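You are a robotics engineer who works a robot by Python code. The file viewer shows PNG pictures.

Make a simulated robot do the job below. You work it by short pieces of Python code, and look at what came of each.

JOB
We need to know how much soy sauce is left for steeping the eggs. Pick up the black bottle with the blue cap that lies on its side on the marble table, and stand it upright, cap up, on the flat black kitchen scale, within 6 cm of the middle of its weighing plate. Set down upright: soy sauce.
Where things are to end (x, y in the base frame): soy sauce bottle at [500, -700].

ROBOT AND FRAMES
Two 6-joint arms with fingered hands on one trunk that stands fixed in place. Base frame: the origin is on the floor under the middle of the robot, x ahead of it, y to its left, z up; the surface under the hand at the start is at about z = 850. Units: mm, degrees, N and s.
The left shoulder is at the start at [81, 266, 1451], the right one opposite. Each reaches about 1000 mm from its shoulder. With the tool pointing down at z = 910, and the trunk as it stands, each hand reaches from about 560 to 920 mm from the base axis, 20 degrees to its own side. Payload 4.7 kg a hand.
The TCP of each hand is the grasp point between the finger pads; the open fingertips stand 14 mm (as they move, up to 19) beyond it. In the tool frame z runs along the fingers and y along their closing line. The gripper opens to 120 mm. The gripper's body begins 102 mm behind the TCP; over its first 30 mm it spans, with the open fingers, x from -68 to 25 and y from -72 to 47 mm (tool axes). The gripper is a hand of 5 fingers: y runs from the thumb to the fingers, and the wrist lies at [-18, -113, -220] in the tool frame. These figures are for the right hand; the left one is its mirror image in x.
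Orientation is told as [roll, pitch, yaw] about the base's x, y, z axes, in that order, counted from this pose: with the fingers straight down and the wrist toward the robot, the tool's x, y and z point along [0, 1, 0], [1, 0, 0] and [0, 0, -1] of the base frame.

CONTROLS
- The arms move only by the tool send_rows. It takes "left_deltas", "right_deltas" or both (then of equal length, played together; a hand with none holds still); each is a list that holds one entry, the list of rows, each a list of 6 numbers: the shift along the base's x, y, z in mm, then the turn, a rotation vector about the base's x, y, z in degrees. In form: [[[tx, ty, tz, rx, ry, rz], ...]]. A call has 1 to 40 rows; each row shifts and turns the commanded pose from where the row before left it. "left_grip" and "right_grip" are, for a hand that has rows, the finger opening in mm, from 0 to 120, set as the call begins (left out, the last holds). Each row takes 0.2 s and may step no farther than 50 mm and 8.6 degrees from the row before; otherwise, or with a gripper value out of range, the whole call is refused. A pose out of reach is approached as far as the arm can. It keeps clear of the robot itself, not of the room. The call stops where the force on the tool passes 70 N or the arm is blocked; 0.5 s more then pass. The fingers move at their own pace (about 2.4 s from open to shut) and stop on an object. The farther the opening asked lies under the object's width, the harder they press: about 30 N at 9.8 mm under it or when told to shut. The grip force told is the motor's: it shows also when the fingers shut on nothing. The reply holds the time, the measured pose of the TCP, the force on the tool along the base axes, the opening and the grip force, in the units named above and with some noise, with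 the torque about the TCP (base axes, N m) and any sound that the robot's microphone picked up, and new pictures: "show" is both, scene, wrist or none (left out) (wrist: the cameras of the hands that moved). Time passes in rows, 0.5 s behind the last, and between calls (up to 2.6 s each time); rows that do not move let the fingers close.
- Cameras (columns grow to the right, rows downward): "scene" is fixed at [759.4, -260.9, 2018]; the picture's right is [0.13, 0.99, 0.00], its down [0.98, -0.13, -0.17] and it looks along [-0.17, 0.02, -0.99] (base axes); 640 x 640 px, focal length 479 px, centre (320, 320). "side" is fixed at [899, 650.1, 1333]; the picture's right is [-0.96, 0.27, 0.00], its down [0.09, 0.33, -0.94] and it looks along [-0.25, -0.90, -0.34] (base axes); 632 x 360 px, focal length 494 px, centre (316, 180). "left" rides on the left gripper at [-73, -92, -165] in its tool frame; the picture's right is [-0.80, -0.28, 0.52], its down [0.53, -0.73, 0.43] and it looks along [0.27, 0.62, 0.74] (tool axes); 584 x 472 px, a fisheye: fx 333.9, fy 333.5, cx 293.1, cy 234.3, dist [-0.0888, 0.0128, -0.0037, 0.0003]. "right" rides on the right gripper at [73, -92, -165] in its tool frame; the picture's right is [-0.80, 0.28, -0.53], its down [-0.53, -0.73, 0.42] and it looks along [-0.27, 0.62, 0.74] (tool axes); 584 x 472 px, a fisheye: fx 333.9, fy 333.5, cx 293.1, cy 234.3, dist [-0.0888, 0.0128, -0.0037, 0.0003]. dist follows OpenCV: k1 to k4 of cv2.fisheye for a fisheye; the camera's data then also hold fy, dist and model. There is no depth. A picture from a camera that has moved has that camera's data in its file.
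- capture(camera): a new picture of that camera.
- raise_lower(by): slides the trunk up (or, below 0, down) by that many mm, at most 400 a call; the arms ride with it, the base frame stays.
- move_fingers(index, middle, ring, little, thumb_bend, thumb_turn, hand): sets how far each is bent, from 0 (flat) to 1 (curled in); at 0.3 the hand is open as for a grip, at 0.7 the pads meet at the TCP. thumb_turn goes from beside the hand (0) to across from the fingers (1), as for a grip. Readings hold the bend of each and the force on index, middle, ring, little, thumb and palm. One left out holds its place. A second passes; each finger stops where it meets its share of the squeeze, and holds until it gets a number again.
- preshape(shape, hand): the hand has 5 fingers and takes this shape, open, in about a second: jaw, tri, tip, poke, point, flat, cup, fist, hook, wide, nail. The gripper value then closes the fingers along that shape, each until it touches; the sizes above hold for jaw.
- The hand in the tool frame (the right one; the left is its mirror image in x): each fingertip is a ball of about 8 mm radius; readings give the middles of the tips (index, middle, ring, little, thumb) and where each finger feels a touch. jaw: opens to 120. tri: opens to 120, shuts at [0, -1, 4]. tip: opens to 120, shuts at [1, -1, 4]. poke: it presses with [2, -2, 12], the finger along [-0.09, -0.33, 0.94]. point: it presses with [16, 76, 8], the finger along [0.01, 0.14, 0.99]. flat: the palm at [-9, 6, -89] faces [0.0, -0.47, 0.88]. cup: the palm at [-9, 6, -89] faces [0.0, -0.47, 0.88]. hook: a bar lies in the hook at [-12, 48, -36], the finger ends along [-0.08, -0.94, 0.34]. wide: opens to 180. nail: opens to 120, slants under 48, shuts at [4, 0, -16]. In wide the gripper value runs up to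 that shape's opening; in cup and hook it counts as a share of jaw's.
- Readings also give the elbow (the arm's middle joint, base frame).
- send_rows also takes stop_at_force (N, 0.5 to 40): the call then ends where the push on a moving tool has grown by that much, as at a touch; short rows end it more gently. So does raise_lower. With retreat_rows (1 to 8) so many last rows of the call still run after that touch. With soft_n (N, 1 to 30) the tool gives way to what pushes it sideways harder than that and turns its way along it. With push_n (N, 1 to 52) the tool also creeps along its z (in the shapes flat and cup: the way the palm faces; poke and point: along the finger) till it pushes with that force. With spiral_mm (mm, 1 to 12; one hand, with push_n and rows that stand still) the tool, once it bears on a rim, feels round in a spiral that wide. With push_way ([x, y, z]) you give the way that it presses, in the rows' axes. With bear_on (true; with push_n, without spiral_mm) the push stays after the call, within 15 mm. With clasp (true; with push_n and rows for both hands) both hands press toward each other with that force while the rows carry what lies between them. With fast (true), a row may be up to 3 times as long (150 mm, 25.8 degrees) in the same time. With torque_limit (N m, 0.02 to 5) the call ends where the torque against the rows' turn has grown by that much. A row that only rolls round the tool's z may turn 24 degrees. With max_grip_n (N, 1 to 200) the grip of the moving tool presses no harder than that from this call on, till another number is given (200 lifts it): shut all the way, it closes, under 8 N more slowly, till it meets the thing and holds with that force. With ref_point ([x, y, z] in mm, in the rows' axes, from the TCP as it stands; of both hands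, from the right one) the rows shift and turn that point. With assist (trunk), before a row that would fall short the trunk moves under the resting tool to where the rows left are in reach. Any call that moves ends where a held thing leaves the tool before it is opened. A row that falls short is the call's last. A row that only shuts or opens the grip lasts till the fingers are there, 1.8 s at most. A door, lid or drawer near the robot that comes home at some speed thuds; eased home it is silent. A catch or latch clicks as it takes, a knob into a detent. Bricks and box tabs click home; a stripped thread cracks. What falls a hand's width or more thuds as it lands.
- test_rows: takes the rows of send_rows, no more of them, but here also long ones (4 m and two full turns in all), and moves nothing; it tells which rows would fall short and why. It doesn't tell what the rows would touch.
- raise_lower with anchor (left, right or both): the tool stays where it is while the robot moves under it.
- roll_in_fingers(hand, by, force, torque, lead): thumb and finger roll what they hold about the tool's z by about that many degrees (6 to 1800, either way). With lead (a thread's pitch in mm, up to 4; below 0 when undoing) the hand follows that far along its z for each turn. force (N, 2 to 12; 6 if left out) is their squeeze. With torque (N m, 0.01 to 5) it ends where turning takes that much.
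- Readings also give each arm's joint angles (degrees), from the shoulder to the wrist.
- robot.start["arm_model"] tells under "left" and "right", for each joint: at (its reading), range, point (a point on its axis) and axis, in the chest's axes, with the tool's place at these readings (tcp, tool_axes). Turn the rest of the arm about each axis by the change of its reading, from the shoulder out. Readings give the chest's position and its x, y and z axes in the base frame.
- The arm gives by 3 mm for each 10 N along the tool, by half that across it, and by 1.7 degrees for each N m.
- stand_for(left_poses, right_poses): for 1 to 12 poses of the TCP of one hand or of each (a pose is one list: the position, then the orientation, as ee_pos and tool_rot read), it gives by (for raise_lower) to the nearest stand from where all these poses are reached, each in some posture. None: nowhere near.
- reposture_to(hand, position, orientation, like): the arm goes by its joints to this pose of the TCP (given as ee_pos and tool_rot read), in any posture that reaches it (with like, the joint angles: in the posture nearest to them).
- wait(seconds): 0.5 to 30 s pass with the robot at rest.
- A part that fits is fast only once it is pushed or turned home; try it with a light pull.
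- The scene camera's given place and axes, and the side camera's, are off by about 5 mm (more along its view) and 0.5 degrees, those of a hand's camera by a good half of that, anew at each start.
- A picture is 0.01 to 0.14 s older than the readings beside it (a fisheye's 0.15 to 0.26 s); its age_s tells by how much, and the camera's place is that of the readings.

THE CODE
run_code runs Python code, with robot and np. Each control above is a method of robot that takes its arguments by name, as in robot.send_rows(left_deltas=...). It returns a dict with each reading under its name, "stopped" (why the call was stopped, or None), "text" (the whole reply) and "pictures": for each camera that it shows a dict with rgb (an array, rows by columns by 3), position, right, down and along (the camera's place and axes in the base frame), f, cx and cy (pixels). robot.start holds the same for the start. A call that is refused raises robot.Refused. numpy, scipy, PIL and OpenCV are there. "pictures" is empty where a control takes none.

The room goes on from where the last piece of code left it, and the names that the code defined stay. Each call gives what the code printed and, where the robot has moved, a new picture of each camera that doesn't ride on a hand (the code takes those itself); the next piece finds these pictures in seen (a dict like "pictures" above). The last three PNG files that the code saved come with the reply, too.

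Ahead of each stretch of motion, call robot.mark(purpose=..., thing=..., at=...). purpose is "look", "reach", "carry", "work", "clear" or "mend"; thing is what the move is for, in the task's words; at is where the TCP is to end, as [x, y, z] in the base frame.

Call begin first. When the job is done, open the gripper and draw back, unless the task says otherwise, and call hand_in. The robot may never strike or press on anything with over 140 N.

Request:
begin()

```text
The code runs in /workdir/runs/start0.
t: 0.0
left_ee_pos: [728.4, 266.1, 1033.5]
left_tool_rot: [0.0, 0.2, -0.1]
left_ft_force: [-0.6, 0.1, -0.6]
left_wrist_torque: [0.0, 0.02, 0.0]
left_gripper_width: 119.8
left_grasp_force: 0.0
left_shape: jaw
left_bend: [0.3, 0.3, 0.3, 0.3, 0.3, 0.97]
left_finger forces: [0.0, 0.0, 0.0, 0.1, 0.1, 0.0]
left_fingertips: [[-7.0, 67.7, 3.6], [13.0, 68.2, 4.8], [32.9, 68.7, 0.8], [51.5, 67.2, -21.7], [-0.2, -68.8, 3.1]]
left_joint angles: [30.5, 12.0, 0.0, 94.1, 8.5, -86.4, 9.3]
left_elbow: [324.3, 331.0, 1104.0]
right_ee_pos: [406.2, -595.3, 1091.5]
right_tool_rot: [0.0, 0.0, 0.0]
right_ft_force: [0.0, 0.7, -0.8]
right_wrist_torque: [-0.01, 0.0, 0.01]
right_gripper_width: 119.7
right_grasp_force: 0.0
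right_shape: jaw
right_bend: [0.3, 0.3, 0.3, 0.3, 0.3, 0.97]
right_finger forces: [0.0, 0.0, 0.1, 0.0, 0.1, 0.0]
right_fingertips: [[7.0, 67.8, 3.7], [-13.6, 68.2, 5.5], [-33.0, 68.7, 0.9], [-50.9, 67.5, -21.7], [-0.2, -67.8, 3.3]]
right_joint angles: [-40.6, 101.9, 0.0, 120.2, 35.2, -21.0, 64.5]
right_elbow: [55.3, -685.7, 1528.7]
trunk travel left (down, up): [-925.0, 15.0]
chest position: [4.0, -2.0, 1447.3]
chest axes: [[1.0, 0.0002, -0.0031], [-0.0002, 1.0, 0.0017], [0.0031, -0.0017, 1.0]]
at 0 s; pictures: scene, side
```

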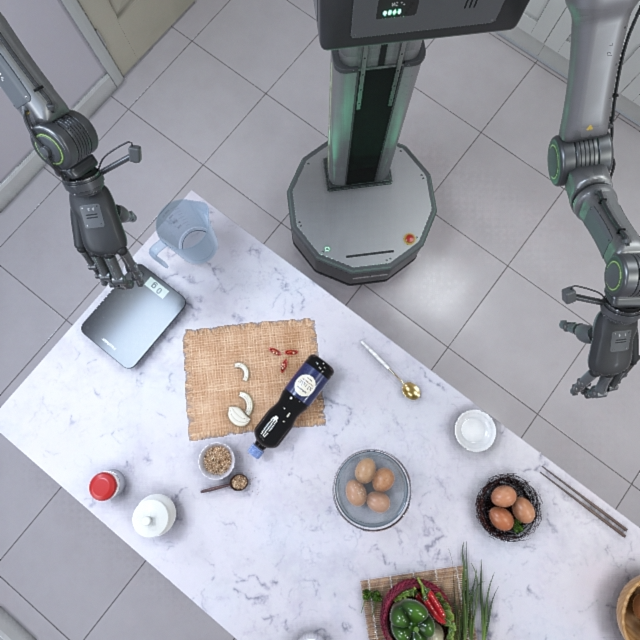

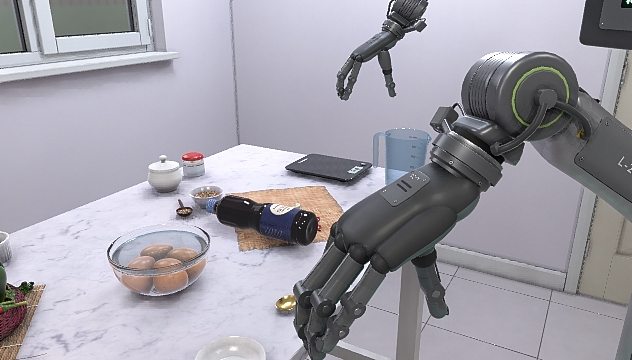

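```python
from PIL import Image
import cv2, json
print(robot.start.keys())
for k,v in robot.start['pictures'].items():
    print(k,{a:b for a,b in v.items() if a!='rgb'})
print(robot.start['arm_model'])
P=robot.start['pictures']
def crop(pic,x0,y0,x1,y1,s,name):
    im=Image.fromarray(np.asarray(pic['rgb']).astype(np.uint8)).crop((x0,y0,x1,y1)).resize(((x1-x0)*s,(y1-y0)*s),Image.BICUBIC)
    im.save(name)
crop(P['scene'],200,320,360,500,6,'a.png')
crop(P['side'],180,130,400,270,5,'b.png')
r=robot.capture(camera='right')
print(r.keys())
```

```text
dict_keys(['stopped', 'text', 't', 'left_ee_pos', 'left_tool_rot', 'left_ft_force', 'left_wrist_torque', 'left_gripper_width', 'left_grasp_force', 'left_shape', 'left_bend', 'left_finger forces', 'left_fingertips', 'left_joint angles', 'left_elbow', 'right_ee_pos', 'right_tool_rot', 'right_ft_force', 'right_wrist_torque', 'right_gripper_width', 'right_grasp_force', 'right_shape', 'right_bend', 'right_finger forces', 'right_fingertips', 'right_joint angles', 'right_elbow', 'trunk travel left (down, up)', 'chest position', 'chest axes', 'pictures', 'arm_model'])
scene {'position': array([ 759.4, -260.9, 2018. ]), 'right': array([0.1305, 0.9914, 0.    ]), 'down': array([ 0.9771, -0.1286, -0.1693]), 'along': array([-0.1679,  0.0221, -0.9856]), 'f': 478.6, 'cx': 320.0, 'cy': 320.0, 'age_s': 0.035}
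right {'position': array([ 314.8, -522. , 1257. ]), 'right': array([ 0.2813, -0.8044,  0.5234]), 'down': array([-0.7326, -0.5323, -0.4242]), 'along': array([ 0.6198, -0.264 , -0.7391]), 'f': 333.9, 'cx': 293.1, 'cy': 234.3, 'fy': 333.5, 'dist': array([-0.0888,  0.0128, -0.0037,  0.0003]), 'model': 'fisheye', 'age_s': 0.175}
left {'position': array([ 637.7,  190.7, 1200.5]), 'right': array([-0.2798, -0.8027, -0.5266]), 'down': array([-0.7328,  0.533 , -0.423 ]), 'along': array([ 0.6202,  0.2675, -0.7374]), 'f': 333.9, 'cx': 293.1, 'cy': 234.3, 'fy': 333.5, 'dist': array([-0.0888,  0.0128, -0.0037,  0.0003]), 'model': 'fisheye', 'age_s': 0.217}
side {'position': array([ 899. ,  650.1, 1333. ]), 'right': array([-0.9632,  0.269 ,  0.    ]), 'down': array([ 0.0925,  0.3312, -0.939 ]), 'along': array([-0.2526, -0.9044, -0.3439]), 'f': 494.5, 'cx': 316.0, 'cy': 180.0, 'age_s': 0.047}
{'left': {'at': [30.48, 11.98, 0.0, 94.07, 8.52, -86.35, 9.33], 'range': [[-66.0, 170.0], [-23.0, 147.0], [0.0, 0.0], [2.0, 144.0], [-164.0, 164.0], [-115.0, 115.0], [-172.0, 172.0]], 'point': [[65.5, 193.7, 0.2], [76.8, 268.4, 3.1], [141.9, 289.5, -105.2], [321.5, 334.2, -342.1], [425.6, 322.4, -311.3], [607.9, 286.8, -190.1], [641.2, 286.7, -233.9]], 'axis': [[0.0009, -0.9558, -0.2939], [0.8603, -0.1491, 0.4876], [0.0, 0.0, 0.0], [-0.0454, -0.9749, -0.218], [-0.822, 0.1605, -0.5464], [-0.129, -0.987, -0.0958], [-0.6059, 0.002, 0.7956]], 'slides': [False, False, False, False, False, False, False], 'tcp': [722.4, 268.4, -409.8], 'tool_axes': [[0.0001, 1.0, -0.0024], [1.0, -0.0001, 0.0051], [0.0051, -0.0024, -1.0]]}, 'right': {'at': [-40.6, 101.86, 0.0, 120.25, 35.22, -21.01, 64.5], 'range': [[-66.0, 170.0], [-23.0, 147.0], [0.0, 0.0], [2.0, 144.0], [-164.0, 164.0], [-115.0, 115.0], [-172.0, 172.0]],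 'point': [[65.5, -188.8, 0.9], [50.9, -262.8, 6.1], [43.1, -387.3, 35.3], [49.5, -683.9, 83.5], [132.0, -680.6, 12.0], [284.6, -609.1, -132.0], [317.9, -609.2, -175.8]], 'axis': [[-0.0009, -0.9548, 0.2971], [-0.7612, 0.1934, 0.6191], [0.0, 0.0, 0.0], [0.6457, 0.136, 0.7514], [0.6883, 0.3224, -0.6498], [0.7182, -0.4291, 0.5478], [0.6059, -0.0015, -0.7956]], 'slides': [False, False, False, False, False, False, False], 'tcp': [399.2, -591.7, -351.8], 'tool_axes': [[-0.0003, 1.0, -0.0021], [1.0, 0.0003, 0.0051], [0.0051, -0.0021, -1.0]]}}
dict_keys(['stopped', 'text', 'taken', 'pictures'])
at 0 s; pictures: a.png, b.png
```

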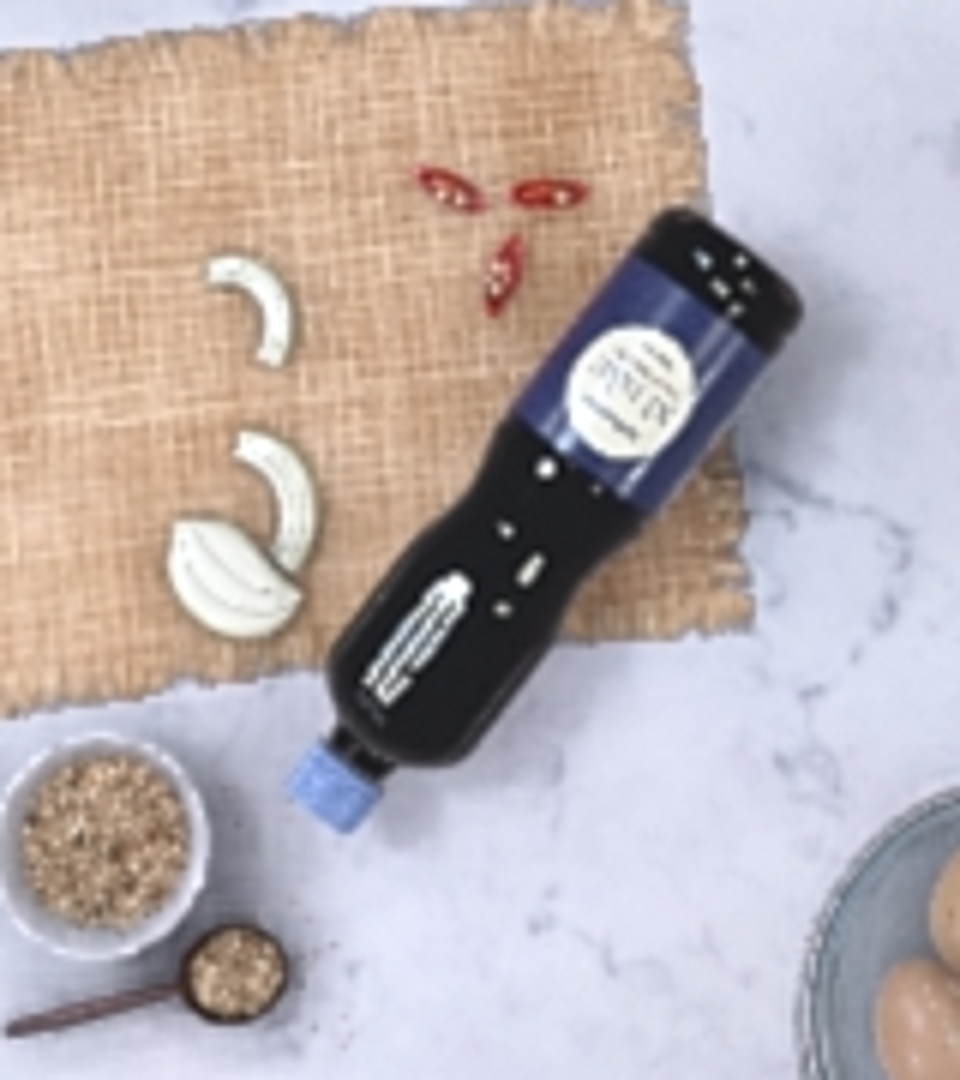

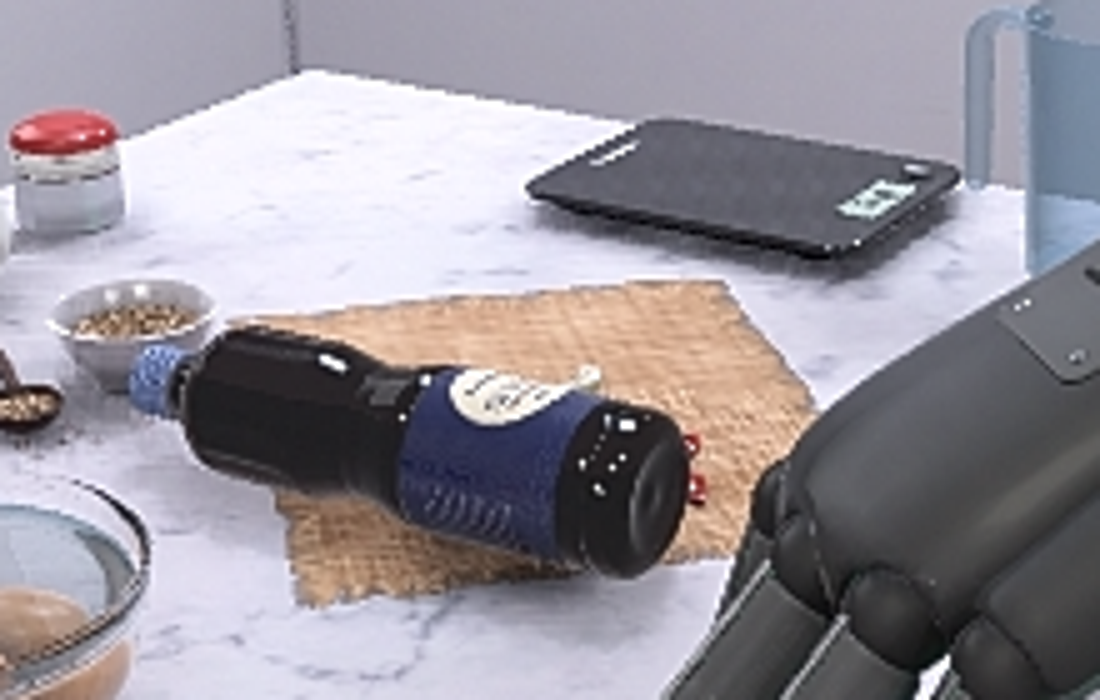

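```python
def ray(p,u,v):
    if p.get('model')=='fisheye':
        K=np.array([[p['f'],0,p['cx']],[0,p['fy'],p['cy']],[0,0,1.]])
        xy=cv2.fisheye.undistortPoints(np.array([[[u,v]]],float),K,np.asarray(p['dist'],float))[0,0]
    else: xy=[(u-p['cx'])/p['f'],(v-p['cy'])/p['f']]
    d=p['along']+xy[0]*p['right']+xy[1]*p['down']
    return np.asarray(p['position'],float),d/np.linalg.norm(d)
def onz(p,u,v,z):
    o,d=ray(p,u,v); return o+d*(z-o[2])/d[2]
def tri(*obs):
    A=np.zeros((3,3));b=np.zeros(3);R=[]
    for p,u,v in obs:
        o,d=ray(p,u,v);M=np.eye(3)-np.outer(d,d);A+=M;b+=M@o;R.append((o,M))
    x=np.linalg.solve(A,b)
    return x.round(1),[round(np.linalg.norm(M@(x-o)),1) for o,M in R]
def proj(p,X):
    q=np.asarray(X,float)-p['position']; c=np.array([q@p['right'],q@p['down'],q@p['along']])
    if p.get('model')=='fisheye':
        K=np.array([[p['f'],0,p['cx']],[0,p['fy'],p['cy']],[0,0,1.]])
        return cv2.fisheye.projectPoints(c.reshape(1,1,3),np.zeros(3),np.zeros(3),K,np.asarray(p['dist'],float))[0][0,0]
    return np.array([p['cx']+p['f']*c[0]/c[2],p['cy']+p['f']*c[1]/c[2]])
S,D=P['scene'],P['side']
a=lambda x,y:(200+x/6-.5,320+y/6-.5)
b=lambda x,y:(180+x/5-.5,130+y/5-.5)
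print('cap',tri((S,*a(335,790)),(D,*b(160,380))))
print('base',tri((S,*a(742,258)),(D,*b(645,495))))
print('label',tri((S,*a(632,392)),(D,*b(510,395))))
print('matcorner',tri((S,*a(752,628)),(D,*b(300,605))))
crop(S,70,180,230,380,5,'a.png')
R=r['pictures']['right']
crop(R,0,0,584,472,2,'b.png')
L=P['left']
crop(L,0,0,584,472,2,'c.png')
```

```text
cap (array([ 849.1, -422. ,  887.6]), [np.float64(0.4), np.float64(0.4)])
base (array([ 667.5, -241.2,  889.4]), [np.float64(1.4), np.float64(1.4)])
label (array([ 714. , -289.6,  919.4]), [np.float64(2.2), np.float64(2.2)])
matcorner (array([ 809.9, -255.9,  851.6]), [np.float64(2.1), np.float64(2.1)])
at 0 s; pictures: a.png, b.png, c.png
```

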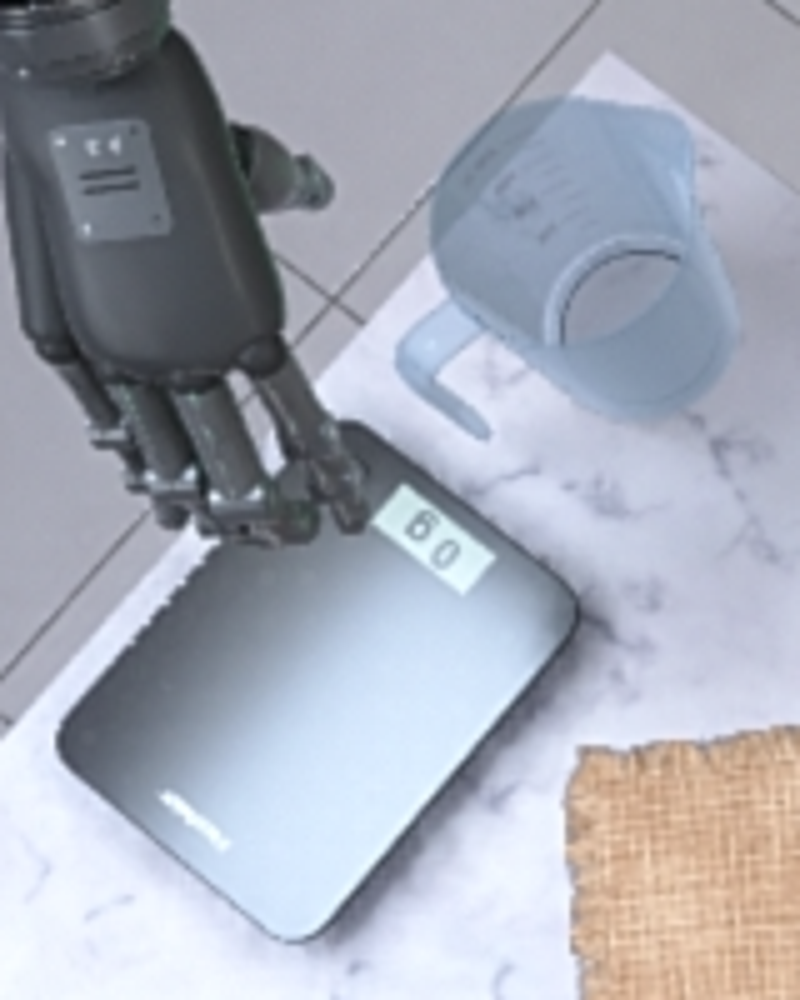

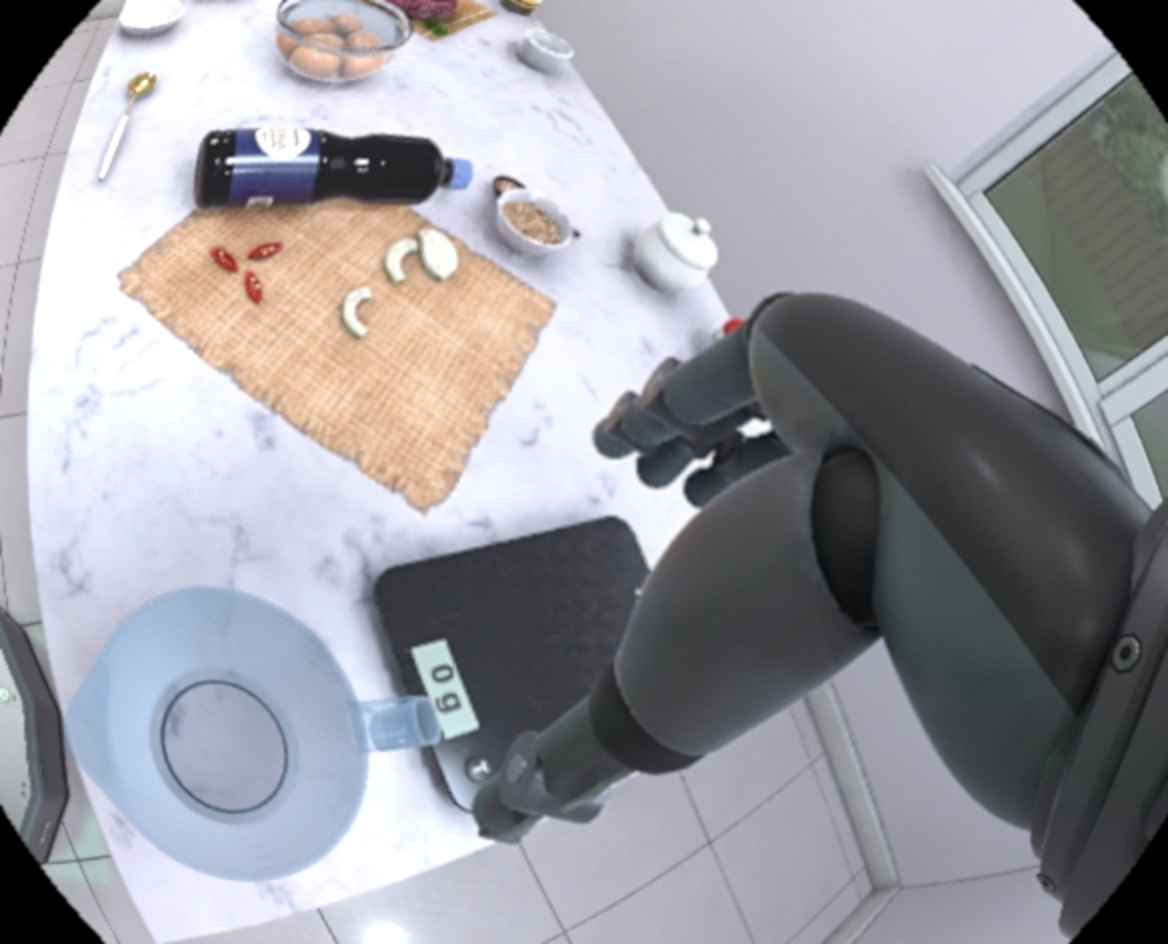

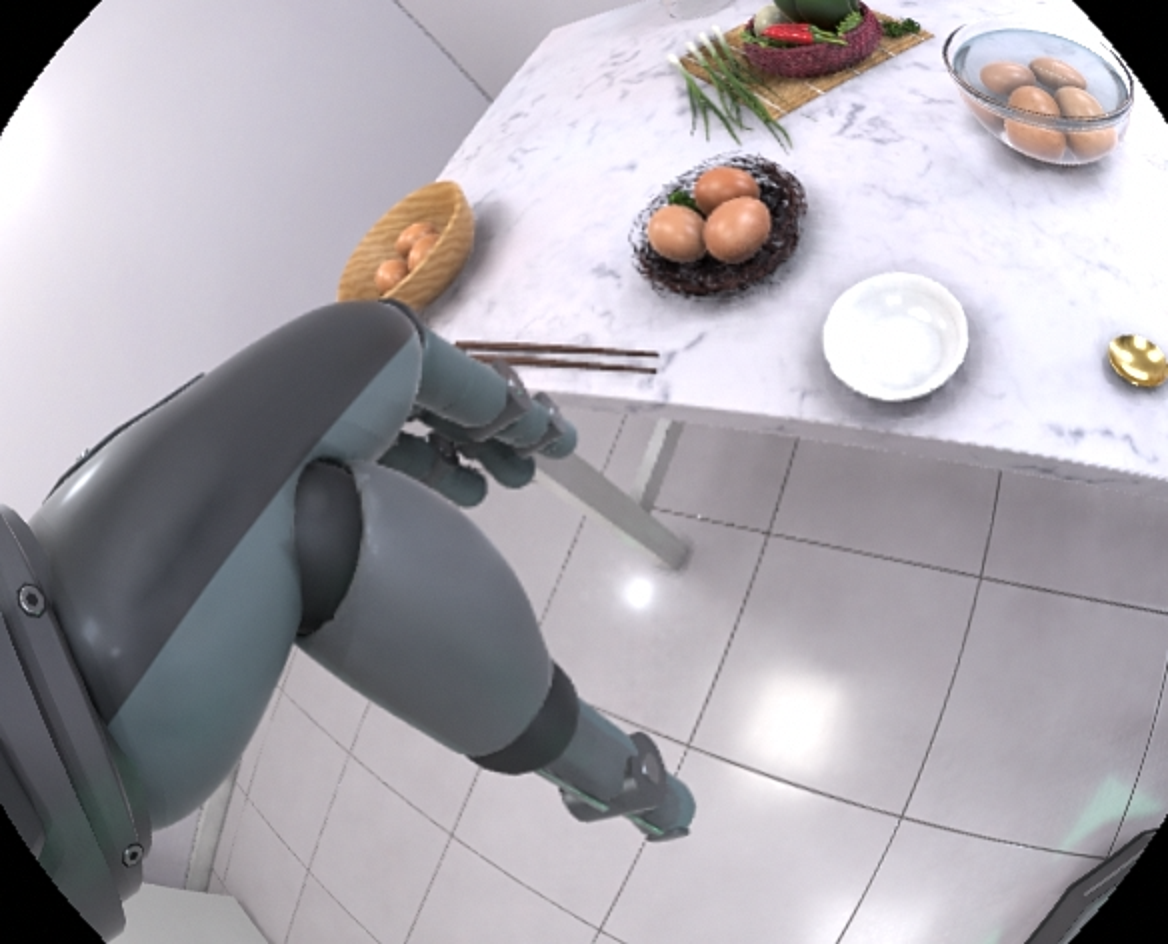

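```python
np.set_printoptions(precision=1,suppress=True)
a2=lambda x,y:(70+x/5-.5,180+y/5-.5)
c2=lambda x,y:(x/2-.5,y/2-.5)
print('cap3',tri((S,*a(335,790)),(D,*b(160,380)),(R,*c2(460,174))))
print('label3',tri((S,*a(632,392)),(D,*b(510,395)),(R,*c2(284,141))))
print('disp',tri((S,*a2(433,538)),(D,*b(877,200)),(R,*c2(446,689))))
print('logo',tri((S,*a2(195,820)),(D,*b(614,153))))
print('corner near-left',tri((S,*a2(578,612)),(D,*b(828,250)),(R,*c2(380,575))))
print('corner far-left',tri((S,*a2(292,940)),(D,*b(528,187)),(R,*c2(620,520))))
print('corner far-right',tri((S,*a2(58,742)),(D,*b(662,120))))
print('corner near-right',tri((S,*a2(350,422)),(D,*b(958,168))))
print('table corner',tri((S,*a2(610,50)),(R,*c2(157,942))))
print('mat corner',tri((S,*a2(578,748)),(R,*c2(425,512)),(D,*b(722,282))))
print('chili',tri((S,*a(503,277)),(R,*c2(265,251))),tri((S,*a(548,192)),(R,*c2(224,259))))
print('garlic',tri((S,*a(235,580)),(R,*c2(437,254))))
print('jug spout',tri((S,*a2(688,112)),(R,*c2(68,720))))
print('jug handle',tri((S,*a2(410,352)),(R,*c2(435,720))))
print('jug bottom',tri((S,*a2(645,325)),(R,*c2(224,746))))
for u,v in [(680,205),(803,312),(632,258),(765,362),(512,415),(642,520),(465,497),(585,580),(410,548),(555,630),(330,660),(470,755),(312,815)]:
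    X=onz(S,*a(u,v),888); c=np.array([849.1-667.5,-422+241.2,0]);c/=np.linalg.norm(c); n=np.array([-c[1],c[0],0])
    q=X-np.array([667.5,-241.2,888]); print((u,v),X,round(q@c,1),round(q@n,1))
crop(D,340,100,480,220,6,'a.png')
crop(R,80,40,300,170,5,'b.png')
```

```text
cap3 (array([ 849. , -423.3,  886.2]), [np.float64(1.2), np.float64(0.8), np.float64(1.0)])
label3 (array([ 714. , -291.5,  917.9]), [np.float64(2.5), np.float64(2.6), np.float64(1.8)])
disp (array([ 428.4, -624.7,  869.6]), [np.float64(1.1), np.float64(2.3), np.float64(1.3)])
logo (array([ 553.1, -748.4,  870.3]), [np.float64(1.2), np.float64(1.2)])
corner near-left (array([ 476.6, -557.9,  866.8]), [np.float64(1.3), np.float64(1.8), np.float64(0.6)])
corner far-left (array([ 616.8, -703.9,  868.4]), [np.float64(2.8), np.float64(1.4), np.float64(2.3)])
corner far-right (array([ 505.6, -813. ,  868.3]), [np.float64(1.5), np.float64(1.5)])
corner near-right (array([ 363.8, -660.2,  871.5]), [np.float64(1.9), np.float64(1.9)])
table corner (array([ 171.2, -523.4,  839.5]), [np.float64(0.6), np.float64(0.6)])
mat corner (array([ 539.2, -566.1,  852.3]), [np.float64(1.3), np.float64(1.6), np.float64(2.5)])
chili (array([ 660.5, -337.4,  851.2]), [np.float64(0.6), np.float64(0.6)]) (array([ 628.8, -315.4,  852.2]), [np.float64(0.3), np.float64(0.3)])
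garlic (array([ 766.6, -457.7,  854.1]), [np.float64(0.2), np.float64(0.2)])
jug spout (array([ 289.2, -457.1, 1001.9]), [np.float64(3.9), np.float64(3.9)])
jug handle (array([ 378.1, -591.9,  991.7]), [np.float64(1.8), np.float64(1.8)])
jug bottom (array([ 326.8, -517.4,  848.3]), [np.float64(1.4), np.float64(1.4)])
(680, 205) [ 644.8 -262.9  888. ] -0.7 -31.4
(803, 312) [ 692.8 -220.5  888. ] 3.4 32.5
(632, 258) [ 663.1 -284.3  888. ] 27.3 -33.7
(765, 362) [ 710.2 -237.9  888. ] 27.9 32.5
(512, 415) [ 717.7 -338.3  888. ] 104.1 -33.4
(642, 520) [ 764.2 -293.2  888. ] 105.2 31.4
(465, 497) [ 746.6 -360.1  888. ] 139.9 -28.5
(585, 580) [ 784.  -317.8  888. ] 136.6 27.9
(410, 548) [ 763.1 -383.4  888. ] 168.1 -33.4
(555, 630) [ 801.2 -331.6  888. ] 158.5 30.3
(330, 660) [ 801.1 -418.7  888. ] 219.9 -31.5
(470, 755) [ 843.3 -369.4  888. ] 215.1 33.2
(312, 815) [ 857.5 -431.6  888. ] 269.0 -0.9
at 0 s; pictures: a.png, b.png
```

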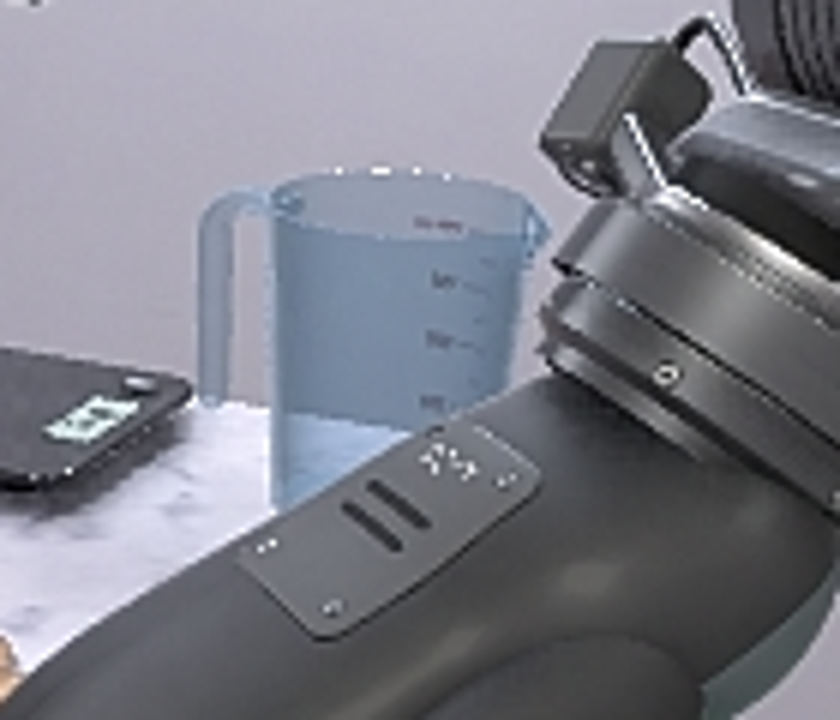

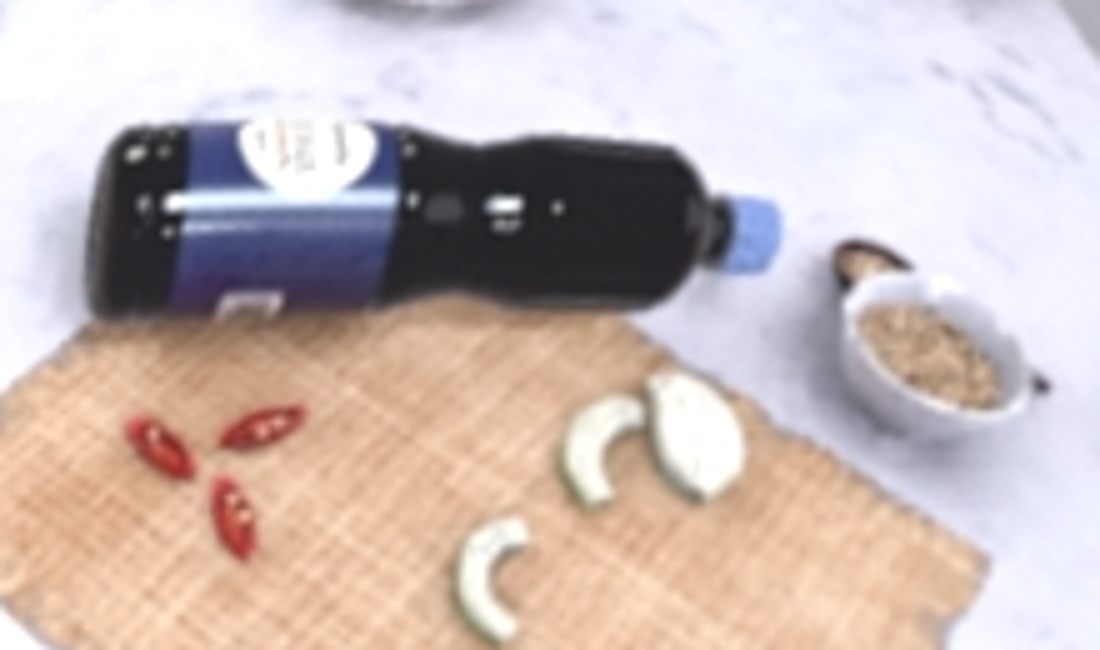

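```python
from scipy.spatial.transform import Rotation as Ro, Slerp
from scipy.optimize import least_squares
M=robot.start['arm_model']['right']
ch=np.array(robot.start['chest position']); CA=np.array(robot.start['chest axes']).T
pts=np.array(M['point']);axs=np.array(M['axis']);q0=np.array(M['at']);rng=np.array(M['range'])
R0=np.array([[0,1,0],[1,0,0],[0,0,-1.]]).T
def fk(q,dz=0,full=False):
    Rm=np.eye(3);t=np.zeros(3);J=[]
    for i in range(7):
        J.append(CA@(Rm@pts[i]+t)+ch+[0,0,dz])
        if i==2: continue
        Ri=Ro.from_rotvec(axs[i]/np.linalg.norm(axs[i])*np.radians(q[i]-q0[i])).as_matrix()
        t=t+Rm@(pts[i]-Ri@pts[i]);Rm=Rm@Ri
    p=CA@(Rm@np.array(M['tcp'])+t)+ch+[0,0,dz]; Rt=CA@Rm@np.array(M['tool_axes']).T
    return (p,Rt,np.array(J)) if full else (p,Rt)
idx=[0,1,3,4,5,6]
def ik(p,Rt,qs,dz=0):
    def f(x):
        q=np.zeros(7);q[idx]=x;pp,RR=fk(q,dz)
        return np.r_[pp-p,300*Ro.from_matrix(RR@Rt.T).as_rotvec()]
    x0=np.clip(np.array(qs)[idx],rng[idx,0]+.01,rng[idx,1]-.01)
    s=least_squares(f,x0,bounds=(rng[idx,0],rng[idx,1]),max_nfev=60)
    q=np.zeros(7);q[idx]=s.x
    return q,np.linalg.norm(s.fun)
def allik(p,Rt,dz=0,n=14):
    out=[];g=np.random.default_rng(0)
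    for k in range(n):
        qs=q0 if k==0 else g.uniform(rng[:,0],rng[:,1]+1e-6)
        q,e=ik(p,Rt,qs,dz)
        if e<3 and not any(np.abs(q-o).max()<3 for o in out): out.append(q)
    return out
rpy2R=lambda r:Ro.from_euler('xyz',r,degrees=True).as_matrix()@R0
R2rpy=lambda Rt:Ro.from_matrix(Rt@R0.T).as_euler('xyz',degrees=True)
print(fk(q0,full=True))
B0=np.array([667.3,-242.2,885.]);cdir=np.array([849-667.3,-423+242.2,0]);cdir/=np.linalg.norm(cdir)
G=B0+cdir*125; G[2]=880
for yaw in (45,-135):
    for tilt in (-20,0,20):
        Rt=rpy2R([0,0,yaw])@Ro.from_euler('x',tilt,degrees=True).as_matrix()
        print('grasp',yaw,tilt,Rt[:,2],allik(G,Rt))
for up in (1,-1):
    for az in range(-150,91,30):
        z=np.array([np.cos(np.radians(az)),np.sin(np.radians(az)),0]);x=np.array([0,0,up*1.]);Rt=np.c_[x,np.cross(z,x),z]
        print('place',up,az,allik(np.array([500,-700,995.]),Rt))
```

```text
(array([ 402.2, -593. , 1093.3]), array([[-0.,  1.,  0.],
       [ 1.,  0., -0.],
       [-0.,  0., -1.]]), array([[  69.5, -190.8, 1447.7],
       [  55. , -264.8, 1452.8],
       [  47.3, -389.4, 1481.8],
       [  53.9, -686. , 1529.5],
       [ 136.2, -682.6, 1457.7],
       [ 288.3, -610.8, 1313.4],
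       [ 321.5, -610.8, 1269.5]]))
grasp 45 -20 [ 0.2  0.2 -0.9] [array([ 31.3,  23.8,   0. ,  46.3,  79.6, -53.7, -77.6]), array([  31.3,   23.8,    0. ,   46.4, -100.4,   53.7,  102.4])]
grasp 45 0 [ 0.  0. -1.] [array([ 37.4,  21.2,   0. ,  46.9,  51.3, -63. , -58. ]), array([  37.4,   21.2,    0. ,   47. , -128.7,   63. ,  122. ])]
grasp 45 20 [-0.2 -0.2 -0.9] [array([ 49.4,  17.1,   0. ,  30.1,  30.9, -69. , -51.7]), array([  49.4,   17.1,    0. ,   30.2, -149.1,   69. ,  128.3])]
grasp -135 -20 [-0.2 -0.2 -0.9] []
grasp -135 0 [ 0.  0. -1.] []
grasp -135 20 [ 0.2  0.2 -0.9] [array([ 57.2,  12.1,   0. ,  16.3,   3.1, -85.1, 137.2])]
place 1 -150 []
place 1 -120 []
place 1 -90 [array([  32.6,   22.3,    0. ,   30.5,  -56.1, -111.8, -154. ]), array([ 32.6,  22.3,   0. ,  30.5, 123.9, 111.8,  25.9])]
place 1 -60 [array([   9.2,   21.1,    0. ,   70.6,  -68.2,  -92.7, -170.6]), array([  9.2,  21.1,   0. ,  70.6, 111.8,  92.7,   9.3])]
place 1 -30 [array([ -6.4,  26.2,   0. ,  85.4, 111.4,  63.5,  11.5]), array([  -6.4,   26.2,    0. ,   85.4,  -68.6,  -63.5, -168.5])]
place 1 0 [array([-15.3,  36.8,   0. ,  83.3,  96.1,  33.9,  37.6]), array([ -15.3,   36.8,    0. ,   83.3,  -83.9,  -33.9, -142.4])]
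place 1 30 [array([-12.7,  45.8,   0. ,  64. ,  20. ,  33.8, 119.1]), array([ -12.7,   45.8,    0. ,   64. , -160. ,  -33.8,  -60.9])]
place 1 60 []
place 1 90 []
place -1 -150 [array([ 34.1,  24.1,   0. ,  33.4, -62.2, -99.7,  19.6]), array([  34.1,   24.1,    0. ,   33.4,  117.8,   99.7, -160.4])]
place -1 -120 [array([ 11.4,  22.3,   0. ,  73.5, -68.5, -80.2,   4.4])]
place -1 -90 [array([ -4.9,  26.7,   0. ,  90.6, -66.5, -52. ,   5.2])]
place -1 -60 [array([-16.1,  37.7,   0. ,  91.6, -87. , -23.6,  37.5]), array([ -16.1,   37.7,    0. ,   91.6,   93. ,   23.6, -142.5])]
place -1 -30 [array([-17.2,  48. ,   0. ,  76.2,   7. ,  34. , -49.6])]
place -1 0 [array([ -0.9,  51.7,   0. ,  40.4, -21.7,  81.5, -29.1]), array([ -0.8,  51.7,   0. ,  40.4, 158.3, -81.5, 150.9])]
place -1 30 []
place -1 60 []
place -1 90 []
at 0 s; pictures: none, as the robot has not moved
```

```python
Ry=lambda t:Ro.from_euler('y',t,degrees=True).as_matrix()
yawg=np.degrees(np.arctan2(cdir[1],cdir[0]))+90
T=14
Rg=rpy2R([0,0,yawg])@Ry(T)
G=B0+cdir*120;G[2]=882
print(yawg,G,R2rpy(Rg),allik(G,Rg))
def Rplace(az):
    z=np.array([np.cos(np.radians(az)),np.sin(np.radians(az)),0]);x=np.array([0,0,-1.]);return np.c_[x,np.cross(z,x),z]@Ry(T)
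for az in (-130,-110,-90,-60,-45,-30,-20,-10,0):
    for q in allik(np.array([500,-700,989.]),Rplace(az)):
        p,Rt,J=fk(q,full=True);print(az,q,'elbow',J[3],'wrist',J[5],'cam',p+Rt@[73,-92,-165])
def pose(r): return np.array(r['right_ee_pos'],float),rpy2R(r['right_tool_rot'])
def rows_of(p0,R_0,poses):
    rows=[]
    for p,Rt in poses:
        rows.append([float(v) for v in np.r_[p-p0,np.degrees(Ro.from_matrix(Rt@R_0.T).as_rotvec())]]);p0,R_0=p,Rt
    return rows
def bez(ps,s):
    ps=[np.array(p,float) for p in ps]
    while len(ps)>1: ps=[a_*(1-s)+b_*s for a_,b_ in zip(ps,ps[1:])]
    return ps[0]
ease=lambda s:s*s*(3-2*s)
p0,Rs=pose(robot.start)
H=G+[0,0,90]
N=18
sl=Slerp([0,1],Ro.from_matrix([Rs,Rg]))
app=[(bez([p0,p0*0.5+np.r_[G[:2],1091]*0.5,np.r_[G[:2],1070],H],ease(k/N)),sl(ease(k/N)).as_matrix()) for k in range(1,N+1)]
rows=rows_of(p0,Rs,app)
q=q0
for (p,Rt),rw in zip(app,rows):
    q,e=ik(p,Rt,q);print(p,q,round(e,1),round(np.linalg.norm(rw[:3]),1),round(np.linalg.norm(rw[3:]),1))
print(robot.test_rows(right_deltas=[rows+[[0,0,-45,0,0,0]]*2])['text'])
```

```text
45.14225129823244 [ 752.4 -326.8  882. ] [14.   0.  45.1] [array([ 53.1,  23. ,   0. ,   9.8,  65.9, -63.9, -73.9]), array([  53.1,   23. ,    0. ,    9.8, -114.1,   63.9,  106.1])]
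-130 [ 15.8  25.2   0.   73.9 -53.9 -90.1   8. ] elbow [ 222.2 -440.7 1086. ] wrist [ 547.7 -466.6 1059.6] cam [ 543.8 -504.7  958.1]
-130 [  15.8   25.2    0.    73.9  126.    90.1 -172. ] elbow [ 222.1 -440.7 1085.9] wrist [ 547.6 -466.6 1059.6] cam [ 543.8 -504.7  958.1]
-110 [  4.6  26.4   0.   88.9 -51.  -74.1   1.7] elbow [ 137.7 -455.  1069.1] wrist [ 465.  -464.3 1059.7] cam [ 474.3 -501.5  958.1]
-90 [ -5.5  31.    0.   97.5 -44.6 -55.5  -0.7] elbow [  59.6 -486.8 1080.8] wrist [ 386.5 -490.5 1059.7] cam [ 408.  -522.2  958.1]
-60 [-17.1  43.    0.   97.8 -44.2 -22.    9.4] elbow [ -19.1 -555.  1143.4] wrist [ 297.  -575.3 1059.6] cam [ 331.4 -592.1  958.1]
-60 [ -17.1   43.     0.    97.8  135.9   22.  -170.6] elbow [ -19.1 -554.9 1143.4] wrist [ 296.9 -575.4 1059.6] cam [ 331.4 -592.1  958.1]
-45 [ -19.7   48.8    0.    92.  -107.5   -6.9   76. ] elbow [ -30.1 -584.3 1177.8] wrist [ 271.6 -632.1 1059.6] cam [ 309.2 -639.4  958.1]
-45 [ -19.7   48.8    0.    92.    72.5    6.9 -104. ] elbow [ -30.2 -584.3 1177.7] wrist [ 271.6 -632.2 1059.6] cam [ 309.2 -639.4  958.1]
-30 [-19.1  53.1   0.   82.7  -6.6  22.2 -24.5] elbow [ -20.3 -604.9 1200.5] wrist [ 261.9 -693.6 1059.7] cam [ 300.1 -690.8  958.1]
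-20 [-16.5  54.8   0.   74.5 -15.9  37.3 -16.8] elbow [  -1.8 -613.7 1207.2] wrist [ 264.4 -735.  1059.7] cam [ 301.5 -725.7  958.1]
-20 [-16.5  54.8   0.   74.5 164.  -37.3 163.3] elbow [  -1.7 -613.7 1207.1] wrist [ 264.5 -735.1 1059.6] cam [ 301.6 -725.7  958.1]
-10 [-12.   55.7   0.   64.4 -22.3  53.3 -13.8] elbow [  27.5 -618.8 1208.1] wrist [ 274.  -775.4 1059.7] cam [ 309.  -759.7  958.1]
-10 [-11.9  55.7   0.   64.4 157.6 -53.3 166.2] elbow [  27.6 -618.8 1208. ] wrist [ 274.  -775.4 1059.6] cam [ 309.  -759.7  958.1]
0 [ -5.   55.8   0.   51.8 -28.9  70.5 -13.5] elbow [  70.7 -620.  1206.3] wrist [ 290.5 -813.5 1059.7] cam [ 322.2 -792.   958.1]
0 [ -5.   55.8   0.   51.8 151.1 -70.5 166.5] elbow [  70.7 -619.9 1206.3] wrist [ 290.5 -813.5 1059.6] cam [ 322.2 -792.   958.1]
[ 410.8 -591.7 1091.5] [-34.7  96.1   0.  119.5  47.4 -26.2  48.9] 0.0 5.9 0.4
[ 424.  -581.5 1091.4] [-28.2  90.4   0.  119.4  54.5 -33.   38.4] 0.0 16.7 1.2
[ 444.6 -565.5 1091.1] [-20.   83.3   0.  118.8  59.  -42.1  29.5] 0.0 26.1 1.9
[ 471.4 -544.8 1090.3] [-11.4  75.5   0.  117.6  61.  -51.9  22.5] 0.0 33.9 2.5
[ 503.  -520.2 1088.7] [ -3.   67.5   0.  115.4  61.2 -61.2  16.5] 0.0 40.0 2.9
[ 537.8 -493.2 1086.1] [  4.7  59.7   0.  112.1  60.3 -69.2  10.8] 0.0 44.2 3.3
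[ 574.1 -465.1 1082. ] [ 11.6  52.4   0.  107.7  58.8 -75.3   5.1] 0.0 46.2 3.6
[ 610.2 -437.1 1076.2] [ 17.6  46.    0.  102.2  57.2 -79.4  -0.8] 0.0 46.0 3.8
[ 644.2 -410.7 1068.4] [ 22.7  40.6   0.   95.8  55.9 -81.7  -6.8] 0.0 43.7 3.9
[ 674.6 -387.1 1058.6] [ 27.2  36.3   0.   88.7  55.1 -82.5 -13. ] 0.0 39.7 3.9
[ 700.3 -367.2 1046.9] [ 31.   33.    0.   81.4  55.  -82.4 -19.2] 0.0 34.5 3.8
[ 720.5 -351.6 1033.7] [ 34.3  30.5   0.   74.   55.5 -81.7 -25.3] 0.0 28.8 3.6
[ 735.1 -340.3 1019.6] [ 37.   28.8   0.   66.9  56.4 -80.8 -31.3] 0.0 23.2 3.3
[ 744.4 -333.  1005.5] [ 39.3  27.6   0.   60.4  57.5 -79.9 -36.9] 0.0 18.4 2.9
[ 749.6 -329.   992.5] [ 41.   26.8   0.   54.7  58.6 -79.2 -42. ] 0.0 14.5 2.5
[ 751.8 -327.3  981.8] [ 42.3  26.3   0.   50.2  59.6 -78.6 -46. ] 0.0 11.1 1.9
[ 752.3 -326.9  974.6] [ 43.2  26.1   0.   47.2  60.3 -78.2 -48.8] 0.0 7.2 1.2
[ 752.4 -326.8  972. ] [ 43.5  26.    0.   46.1  60.5 -78.1 -49.7] 0.0 2.6 0.4
every row is in reach
right fingertips at the last pose, as now bent (base frame): [[792.0, -272.0, 883.0], [805.0, -286.0, 877.0], [821.0, -300.0, 877.0], [835.0, -317.0, 894.0], [700.0, -374.0, 882.0]]
at 0 s; pictures: scene, side
```

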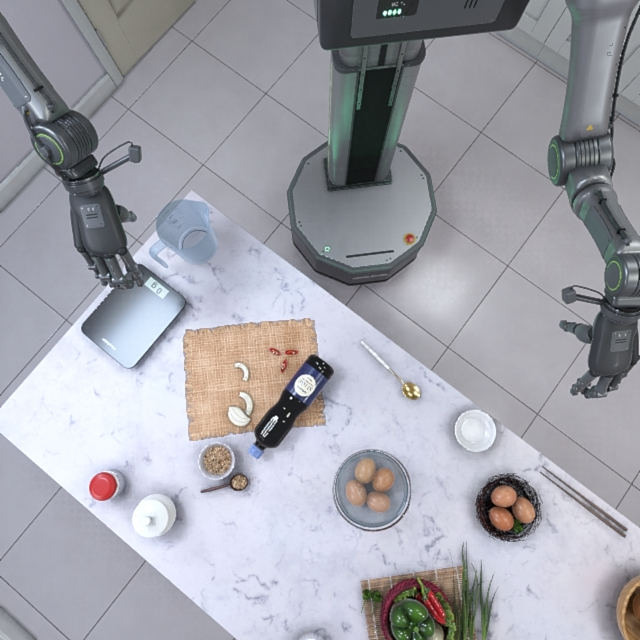

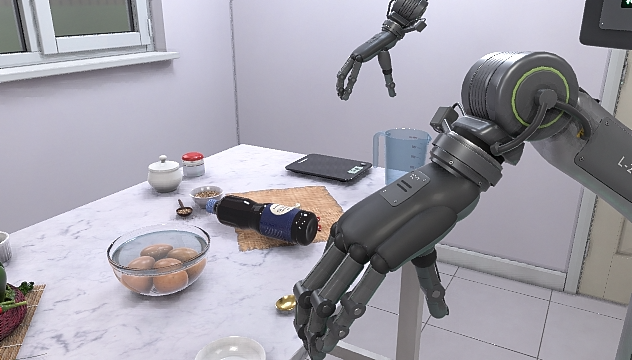

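```python
T=9
Rg=rpy2R([0,0,yawg])@Ry(T)
qg,_=ik(G,Rg,[45,22,0,30,58,-64,-66]);print('grasp',qg)
def ikpos(p,w,qs,dz=0):
    def f(x): return fk(np.array([x[0],x[1],0,x[2],*w]),dz)[0]-p
    s=least_squares(f,np.array(qs)[[0,1,3]]);x=s.x
    return np.array([x[0],x[1],0,x[2],*w])
ct=Rg.T@cdir
def clear(p,Rt,J):
    # distance of hand / camera / forearm to jug (rim disc and handle)
    jug=np.array([[327+62*np.cos(t),-517+62*np.sin(t),z] for t in np.linspace(0,6.3,24) for z in (950,1003)]+[[385,-602,z] for z in (900,950,998)]+[[370,-580,1000],[289,-457,1003]])
    ql=(jug-p)@Rt
    lo,hi=np.array([-68,-79,-154]),np.array([28,60,13])
    dh=np.linalg.norm(np.maximum(0,np.maximum(lo-ql,ql-hi)),axis=1).min()
    dc=np.linalg.norm(ql-[73,-92,-175],axis=1).min()-35
    def seg(a_,b_):
        t=np.clip((jug-a_)@(b_-a_)/((b_-a_)@(b_-a_)),0,1);return np.linalg.norm(jug-a_-t[:,None]*(b_-a_),axis=1).min()
    return np.array([dh,dc,seg(J[5],J[6])-60,seg(J[3],J[5])-70])
def carry(pa,Ra,qa,pb,Rb,N=30,dz=0,verbose=True):
    qb,e=ik(pb,Rb,[-11,55,0,62,-23,56,-14],dz)
    out=[];q=qa
    for k in range(1,N+1):
        u=k/N;s=0.5*ease(u)+0.5*u
        p=bez([pa,pa+[-20,-15,130],[640,-560,1130],pb+[25,0,55],pb],s)
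        w=qa[4:]+(qb[4:]-qa[4:])*ease(u)
        q=ikpos(p,w,q,dz);pp,Rt,J=fk(q,dz,True);out.append((p,Rt))
        if verbose: print(k,p,q,'base',p-120*(Rt@ct),'tilt',round(np.degrees(np.arccos(min(1,(Rt@ct)[2])))),clear(p,Rt,J))
    return out
pa=G+[0,0,40];qa,_=ik(pa,Rg,qg)
pb=np.array([500,-700,989+35.]);Rb=Rplace(-8)
path=carry(pa,Rg,qa,pb,Rb)
rows=rows_of(pa,Rg,path)
print(np.linalg.norm(np.array(rows)[:,:3],axis=1),np.linalg.norm(np.array(rows)[:,3:],axis=1))
pre=rows_of(p0,Rs,[(G+[0,0,120],Rg),(G,Rg),(pa,Rg)])
t=robot.test_rows(right_deltas=[pre+rows+[[0,0,-40,0,0,0]]]);print(t['text'],t.keys())
```

```text
grasp [ 43.5  22.5   0.   32.8  59.2 -65.8 -62.6]
1 [ 750.8 -328.3  931.4] [ 37.9  24.1   0.   51.9  57.1 -70.9 -54.6] base [ 663.9 -245.9  923.3] tilt 86 [318.8 272.8 283.5 103.5]
2 [ 748.5 -331.1  942.1] [ 34.6  24.6   0.   59.6  56.3 -69.7 -54.3] base [ 661.6 -250.2  924.7] tilt 82 [310.9 259.9 271.2  85.1]
3 [ 745.5 -335.4  953.9] [ 31.3  25.1   0.   67.   55.2 -67.7 -53.8] base [ 660.4 -255.4  926.5] tilt 77 [301.3 246.4 257.2  69.7]
4 [ 741.6 -341.6  966.5] [ 28.   25.7   0.   74.   53.7 -65.1 -53. ] base [ 660.2 -261.9  928.9] tilt 72 [290.  232.3 241.7  56.9]
5 [ 736.8 -349.8  979.6] [ 24.7  26.4   0.   80.3  51.8 -61.9 -52.1] base [ 660.7 -270.1  932.2] tilt 67 [277.1 217.7 225.2  45.2]
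6 [ 730.9 -360.3  992.9] [ 21.4  27.2   0.   86.   49.6 -58.1 -51. ] base [ 661.7 -280.3  936.2] tilt 62 [262.7 202.7 208.   39.1]
7 [ 723.9 -373.  1006. ] [ 18.2  28.1   0.   91.1  47.1 -53.8 -49.8] base [ 662.8 -292.9  940.8] tilt 57 [247.2 187.2 190.3  37.5]
8 [ 715.8 -388.  1018.9] [ 14.9  29.1   0.   95.3  44.3 -49.  -48.5] base [ 663.7 -308.1  946. ] tilt 53 [230.8 171.1 172.4  37.5]
9 [ 706.5 -405.1 1031. ] [ 11.7  30.3   0.   98.8  41.3 -43.9 -47. ] base [ 664.1 -326.   951.4] tilt 48 [213.7 154.  154.5  39.5]
10 [ 696.2 -424.1 1042.2] [  8.6  31.6   0.  101.5  38.1 -38.4 -45.5] base [ 663.5 -346.4  956.8] tilt 45 [195.9 135.8 136.6  42.3]
11 [ 684.9 -444.6 1052.3] [  5.5  33.1   0.  103.4  34.7 -32.6 -43.8] base [ 661.7 -369.4  961.7] tilt 41 [177.6 116.2 119.1  45.9]
12 [ 672.7 -466.3 1061.1] [  2.5  34.8   0.  104.5  31.2 -26.6 -42.1] base [ 658.5 -394.7  965.8] tilt 37 [158.4  95.  102.3  49.3]
13 [ 659.8 -488.8 1068.4] [ -0.3  36.6   0.  104.8  27.7 -20.4 -40.4] base [ 653.7 -421.8  969. ] tilt 34 [138.9  72.5  86.9  51.4]
14 [ 646.4 -511.8 1074.1] [ -3.   38.7   0.  104.4  24.  -14.1 -38.6] base [ 647.1 -450.4  971. ] tilt 31 [120.3  49.7  74.   52.9]
15 [ 632.6 -534.6 1078.1] [ -5.5  40.9   0.  103.3  20.3  -7.8 -36.8] base [ 638.8 -479.7  971.6] tilt 27 [103.2  26.8  63.6  52.8]
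16 [ 618.7 -557.  1080.6] [ -7.9  43.3   0.  101.5  16.6  -1.4 -35. ] base [ 628.8 -509.3  970.9] tilt 24 [89.8  7.4 54.9 45.2]
17 [ 604.8 -578.5 1081.4] [ -9.9  45.8   0.   99.2  12.9   4.9 -33.3] base [ 617.5 -538.3  969.1] tilt 21 [80.6 -5.5 47.6 37.6]
18 [ 591.3 -598.8 1080.8] [-11.7  48.3   0.   96.5   9.3  11.  -31.5] base [ 605.2 -566.1  966.2] tilt 17 [71.5 -6.7 44.4 34.4]
19 [ 578.2 -617.5 1078.8] [-13.2  50.7   0.   93.4   5.8  17.  -29.8] base [ 592.3 -591.9  962.4] tilt 14 [ 61.3 -19.9  45.1  39.3]
20 [ 565.8 -634.4 1075.6] [-14.3  52.8   0.   90.1   2.5  22.8 -28.2] base [ 579.2 -615.4  957.9] tilt 11 [62.3  2.2 48.9 51.1]
21 [ 554.3 -649.3 1071.5] [-15.1  54.6   0.   86.6  -0.7  28.3 -26.6] base [ 566.4 -635.9  952.8] tilt 9 [61.2 31.1 58.4 67.7]
22 [ 543.8 -662.2 1066.5] [-15.4  56.1   0.   83.2  -3.7  33.5 -25.2] base [ 554.4 -653.4  947.3] tilt 7 [57.5 57.7 70.6 85.6]
23 [ 534.4 -672.9 1061.1] [-15.5  57.1   0.   79.9  -6.5  38.2 -23.8] base [ 543.2 -667.8  941.5] tilt 5 [ 52.3  80.9  83.3 102.6]
24 [ 526.1 -681.6 1055.2] [-15.3  57.9   0.   76.7  -9.   42.5 -22.6] base [ 533.2 -679.1  935.5] tilt 4 [ 46.7 100.3  94.9 117.7]
25 [ 519.1 -688.3 1049.3] [-14.9  58.3   0.   73.8 -11.2  46.3 -21.5] base [ 524.4 -687.6  929.4] tilt 3 [ 40.9 116.  104.7 129.9]
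26 [ 513.2 -693.3 1043.5] [-14.4  58.5   0.   71.3 -13.1  49.6 -20.6] base [ 517.  -693.6  923.5] tilt 2 [ 35.7 128.2 112.3 138.9]
27 [ 508.5 -696.6 1037.9] [-13.9  58.4   0.   69.2 -14.6  52.2 -19.9] base [ 510.9 -697.4  917.9] tilt 1 [ 32.8 137.2 117.7 144.9]
28 [ 504.8 -698.7 1032.7] [-13.5  58.3   0.   67.6 -15.8  54.1 -19.3] base [ 506.1 -699.5  912.7] tilt 1 [ 31.1 143.3 120.9 148.3]
29 [ 502.  -699.7 1028. ] [-13.2  58.1   0.   66.5 -16.5  55.3 -19. ] base [ 502.5 -700.2  908. ] tilt 0 [ 29.5 146.8 122.3 149.5]
30 [ 500. -700. 1024.] [-13.1  57.8   0.   65.9 -16.7  55.7 -18.9] base [ 500. -700.  904.] tilt 0 [ 27.5 148.1 121.8 148.8]
[ 9.7 11.3 12.9 14.5 16.2 17.9 19.6 21.3 22.9 24.3 25.5 26.4 27.  27.2
 27.  26.5 25.6 24.4 22.9 21.2 19.3 17.3 15.3 13.3 11.4  9.6  8.1  6.7
  5.5  4.5] [4.7 5.1 5.3 5.5 5.7 5.8 5.8 5.8 5.8 5.6 5.4 5.2 5.  4.8 4.7 4.6 4.6 4.6
 4.5 4.3 4.  3.6 3.2 2.8 2.3 1.9 1.4 1.  0.6 0.3]
every row is in reach
right fingertips at the last pose, as now bent (base frame): [[509.0, -632.0, 979.0], [514.0, -633.0, 999.0], [512.0, -632.0, 1019.0], [493.0, -631.0, 1041.0], [491.0, -768.0, 986.0]] dict_keys(['stopped', 'text', 'every row is in reach', 'right fingertips at the last pose, as now bent (base frame)', 'pictures'])
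at 0 s; pictures: scene, side
```

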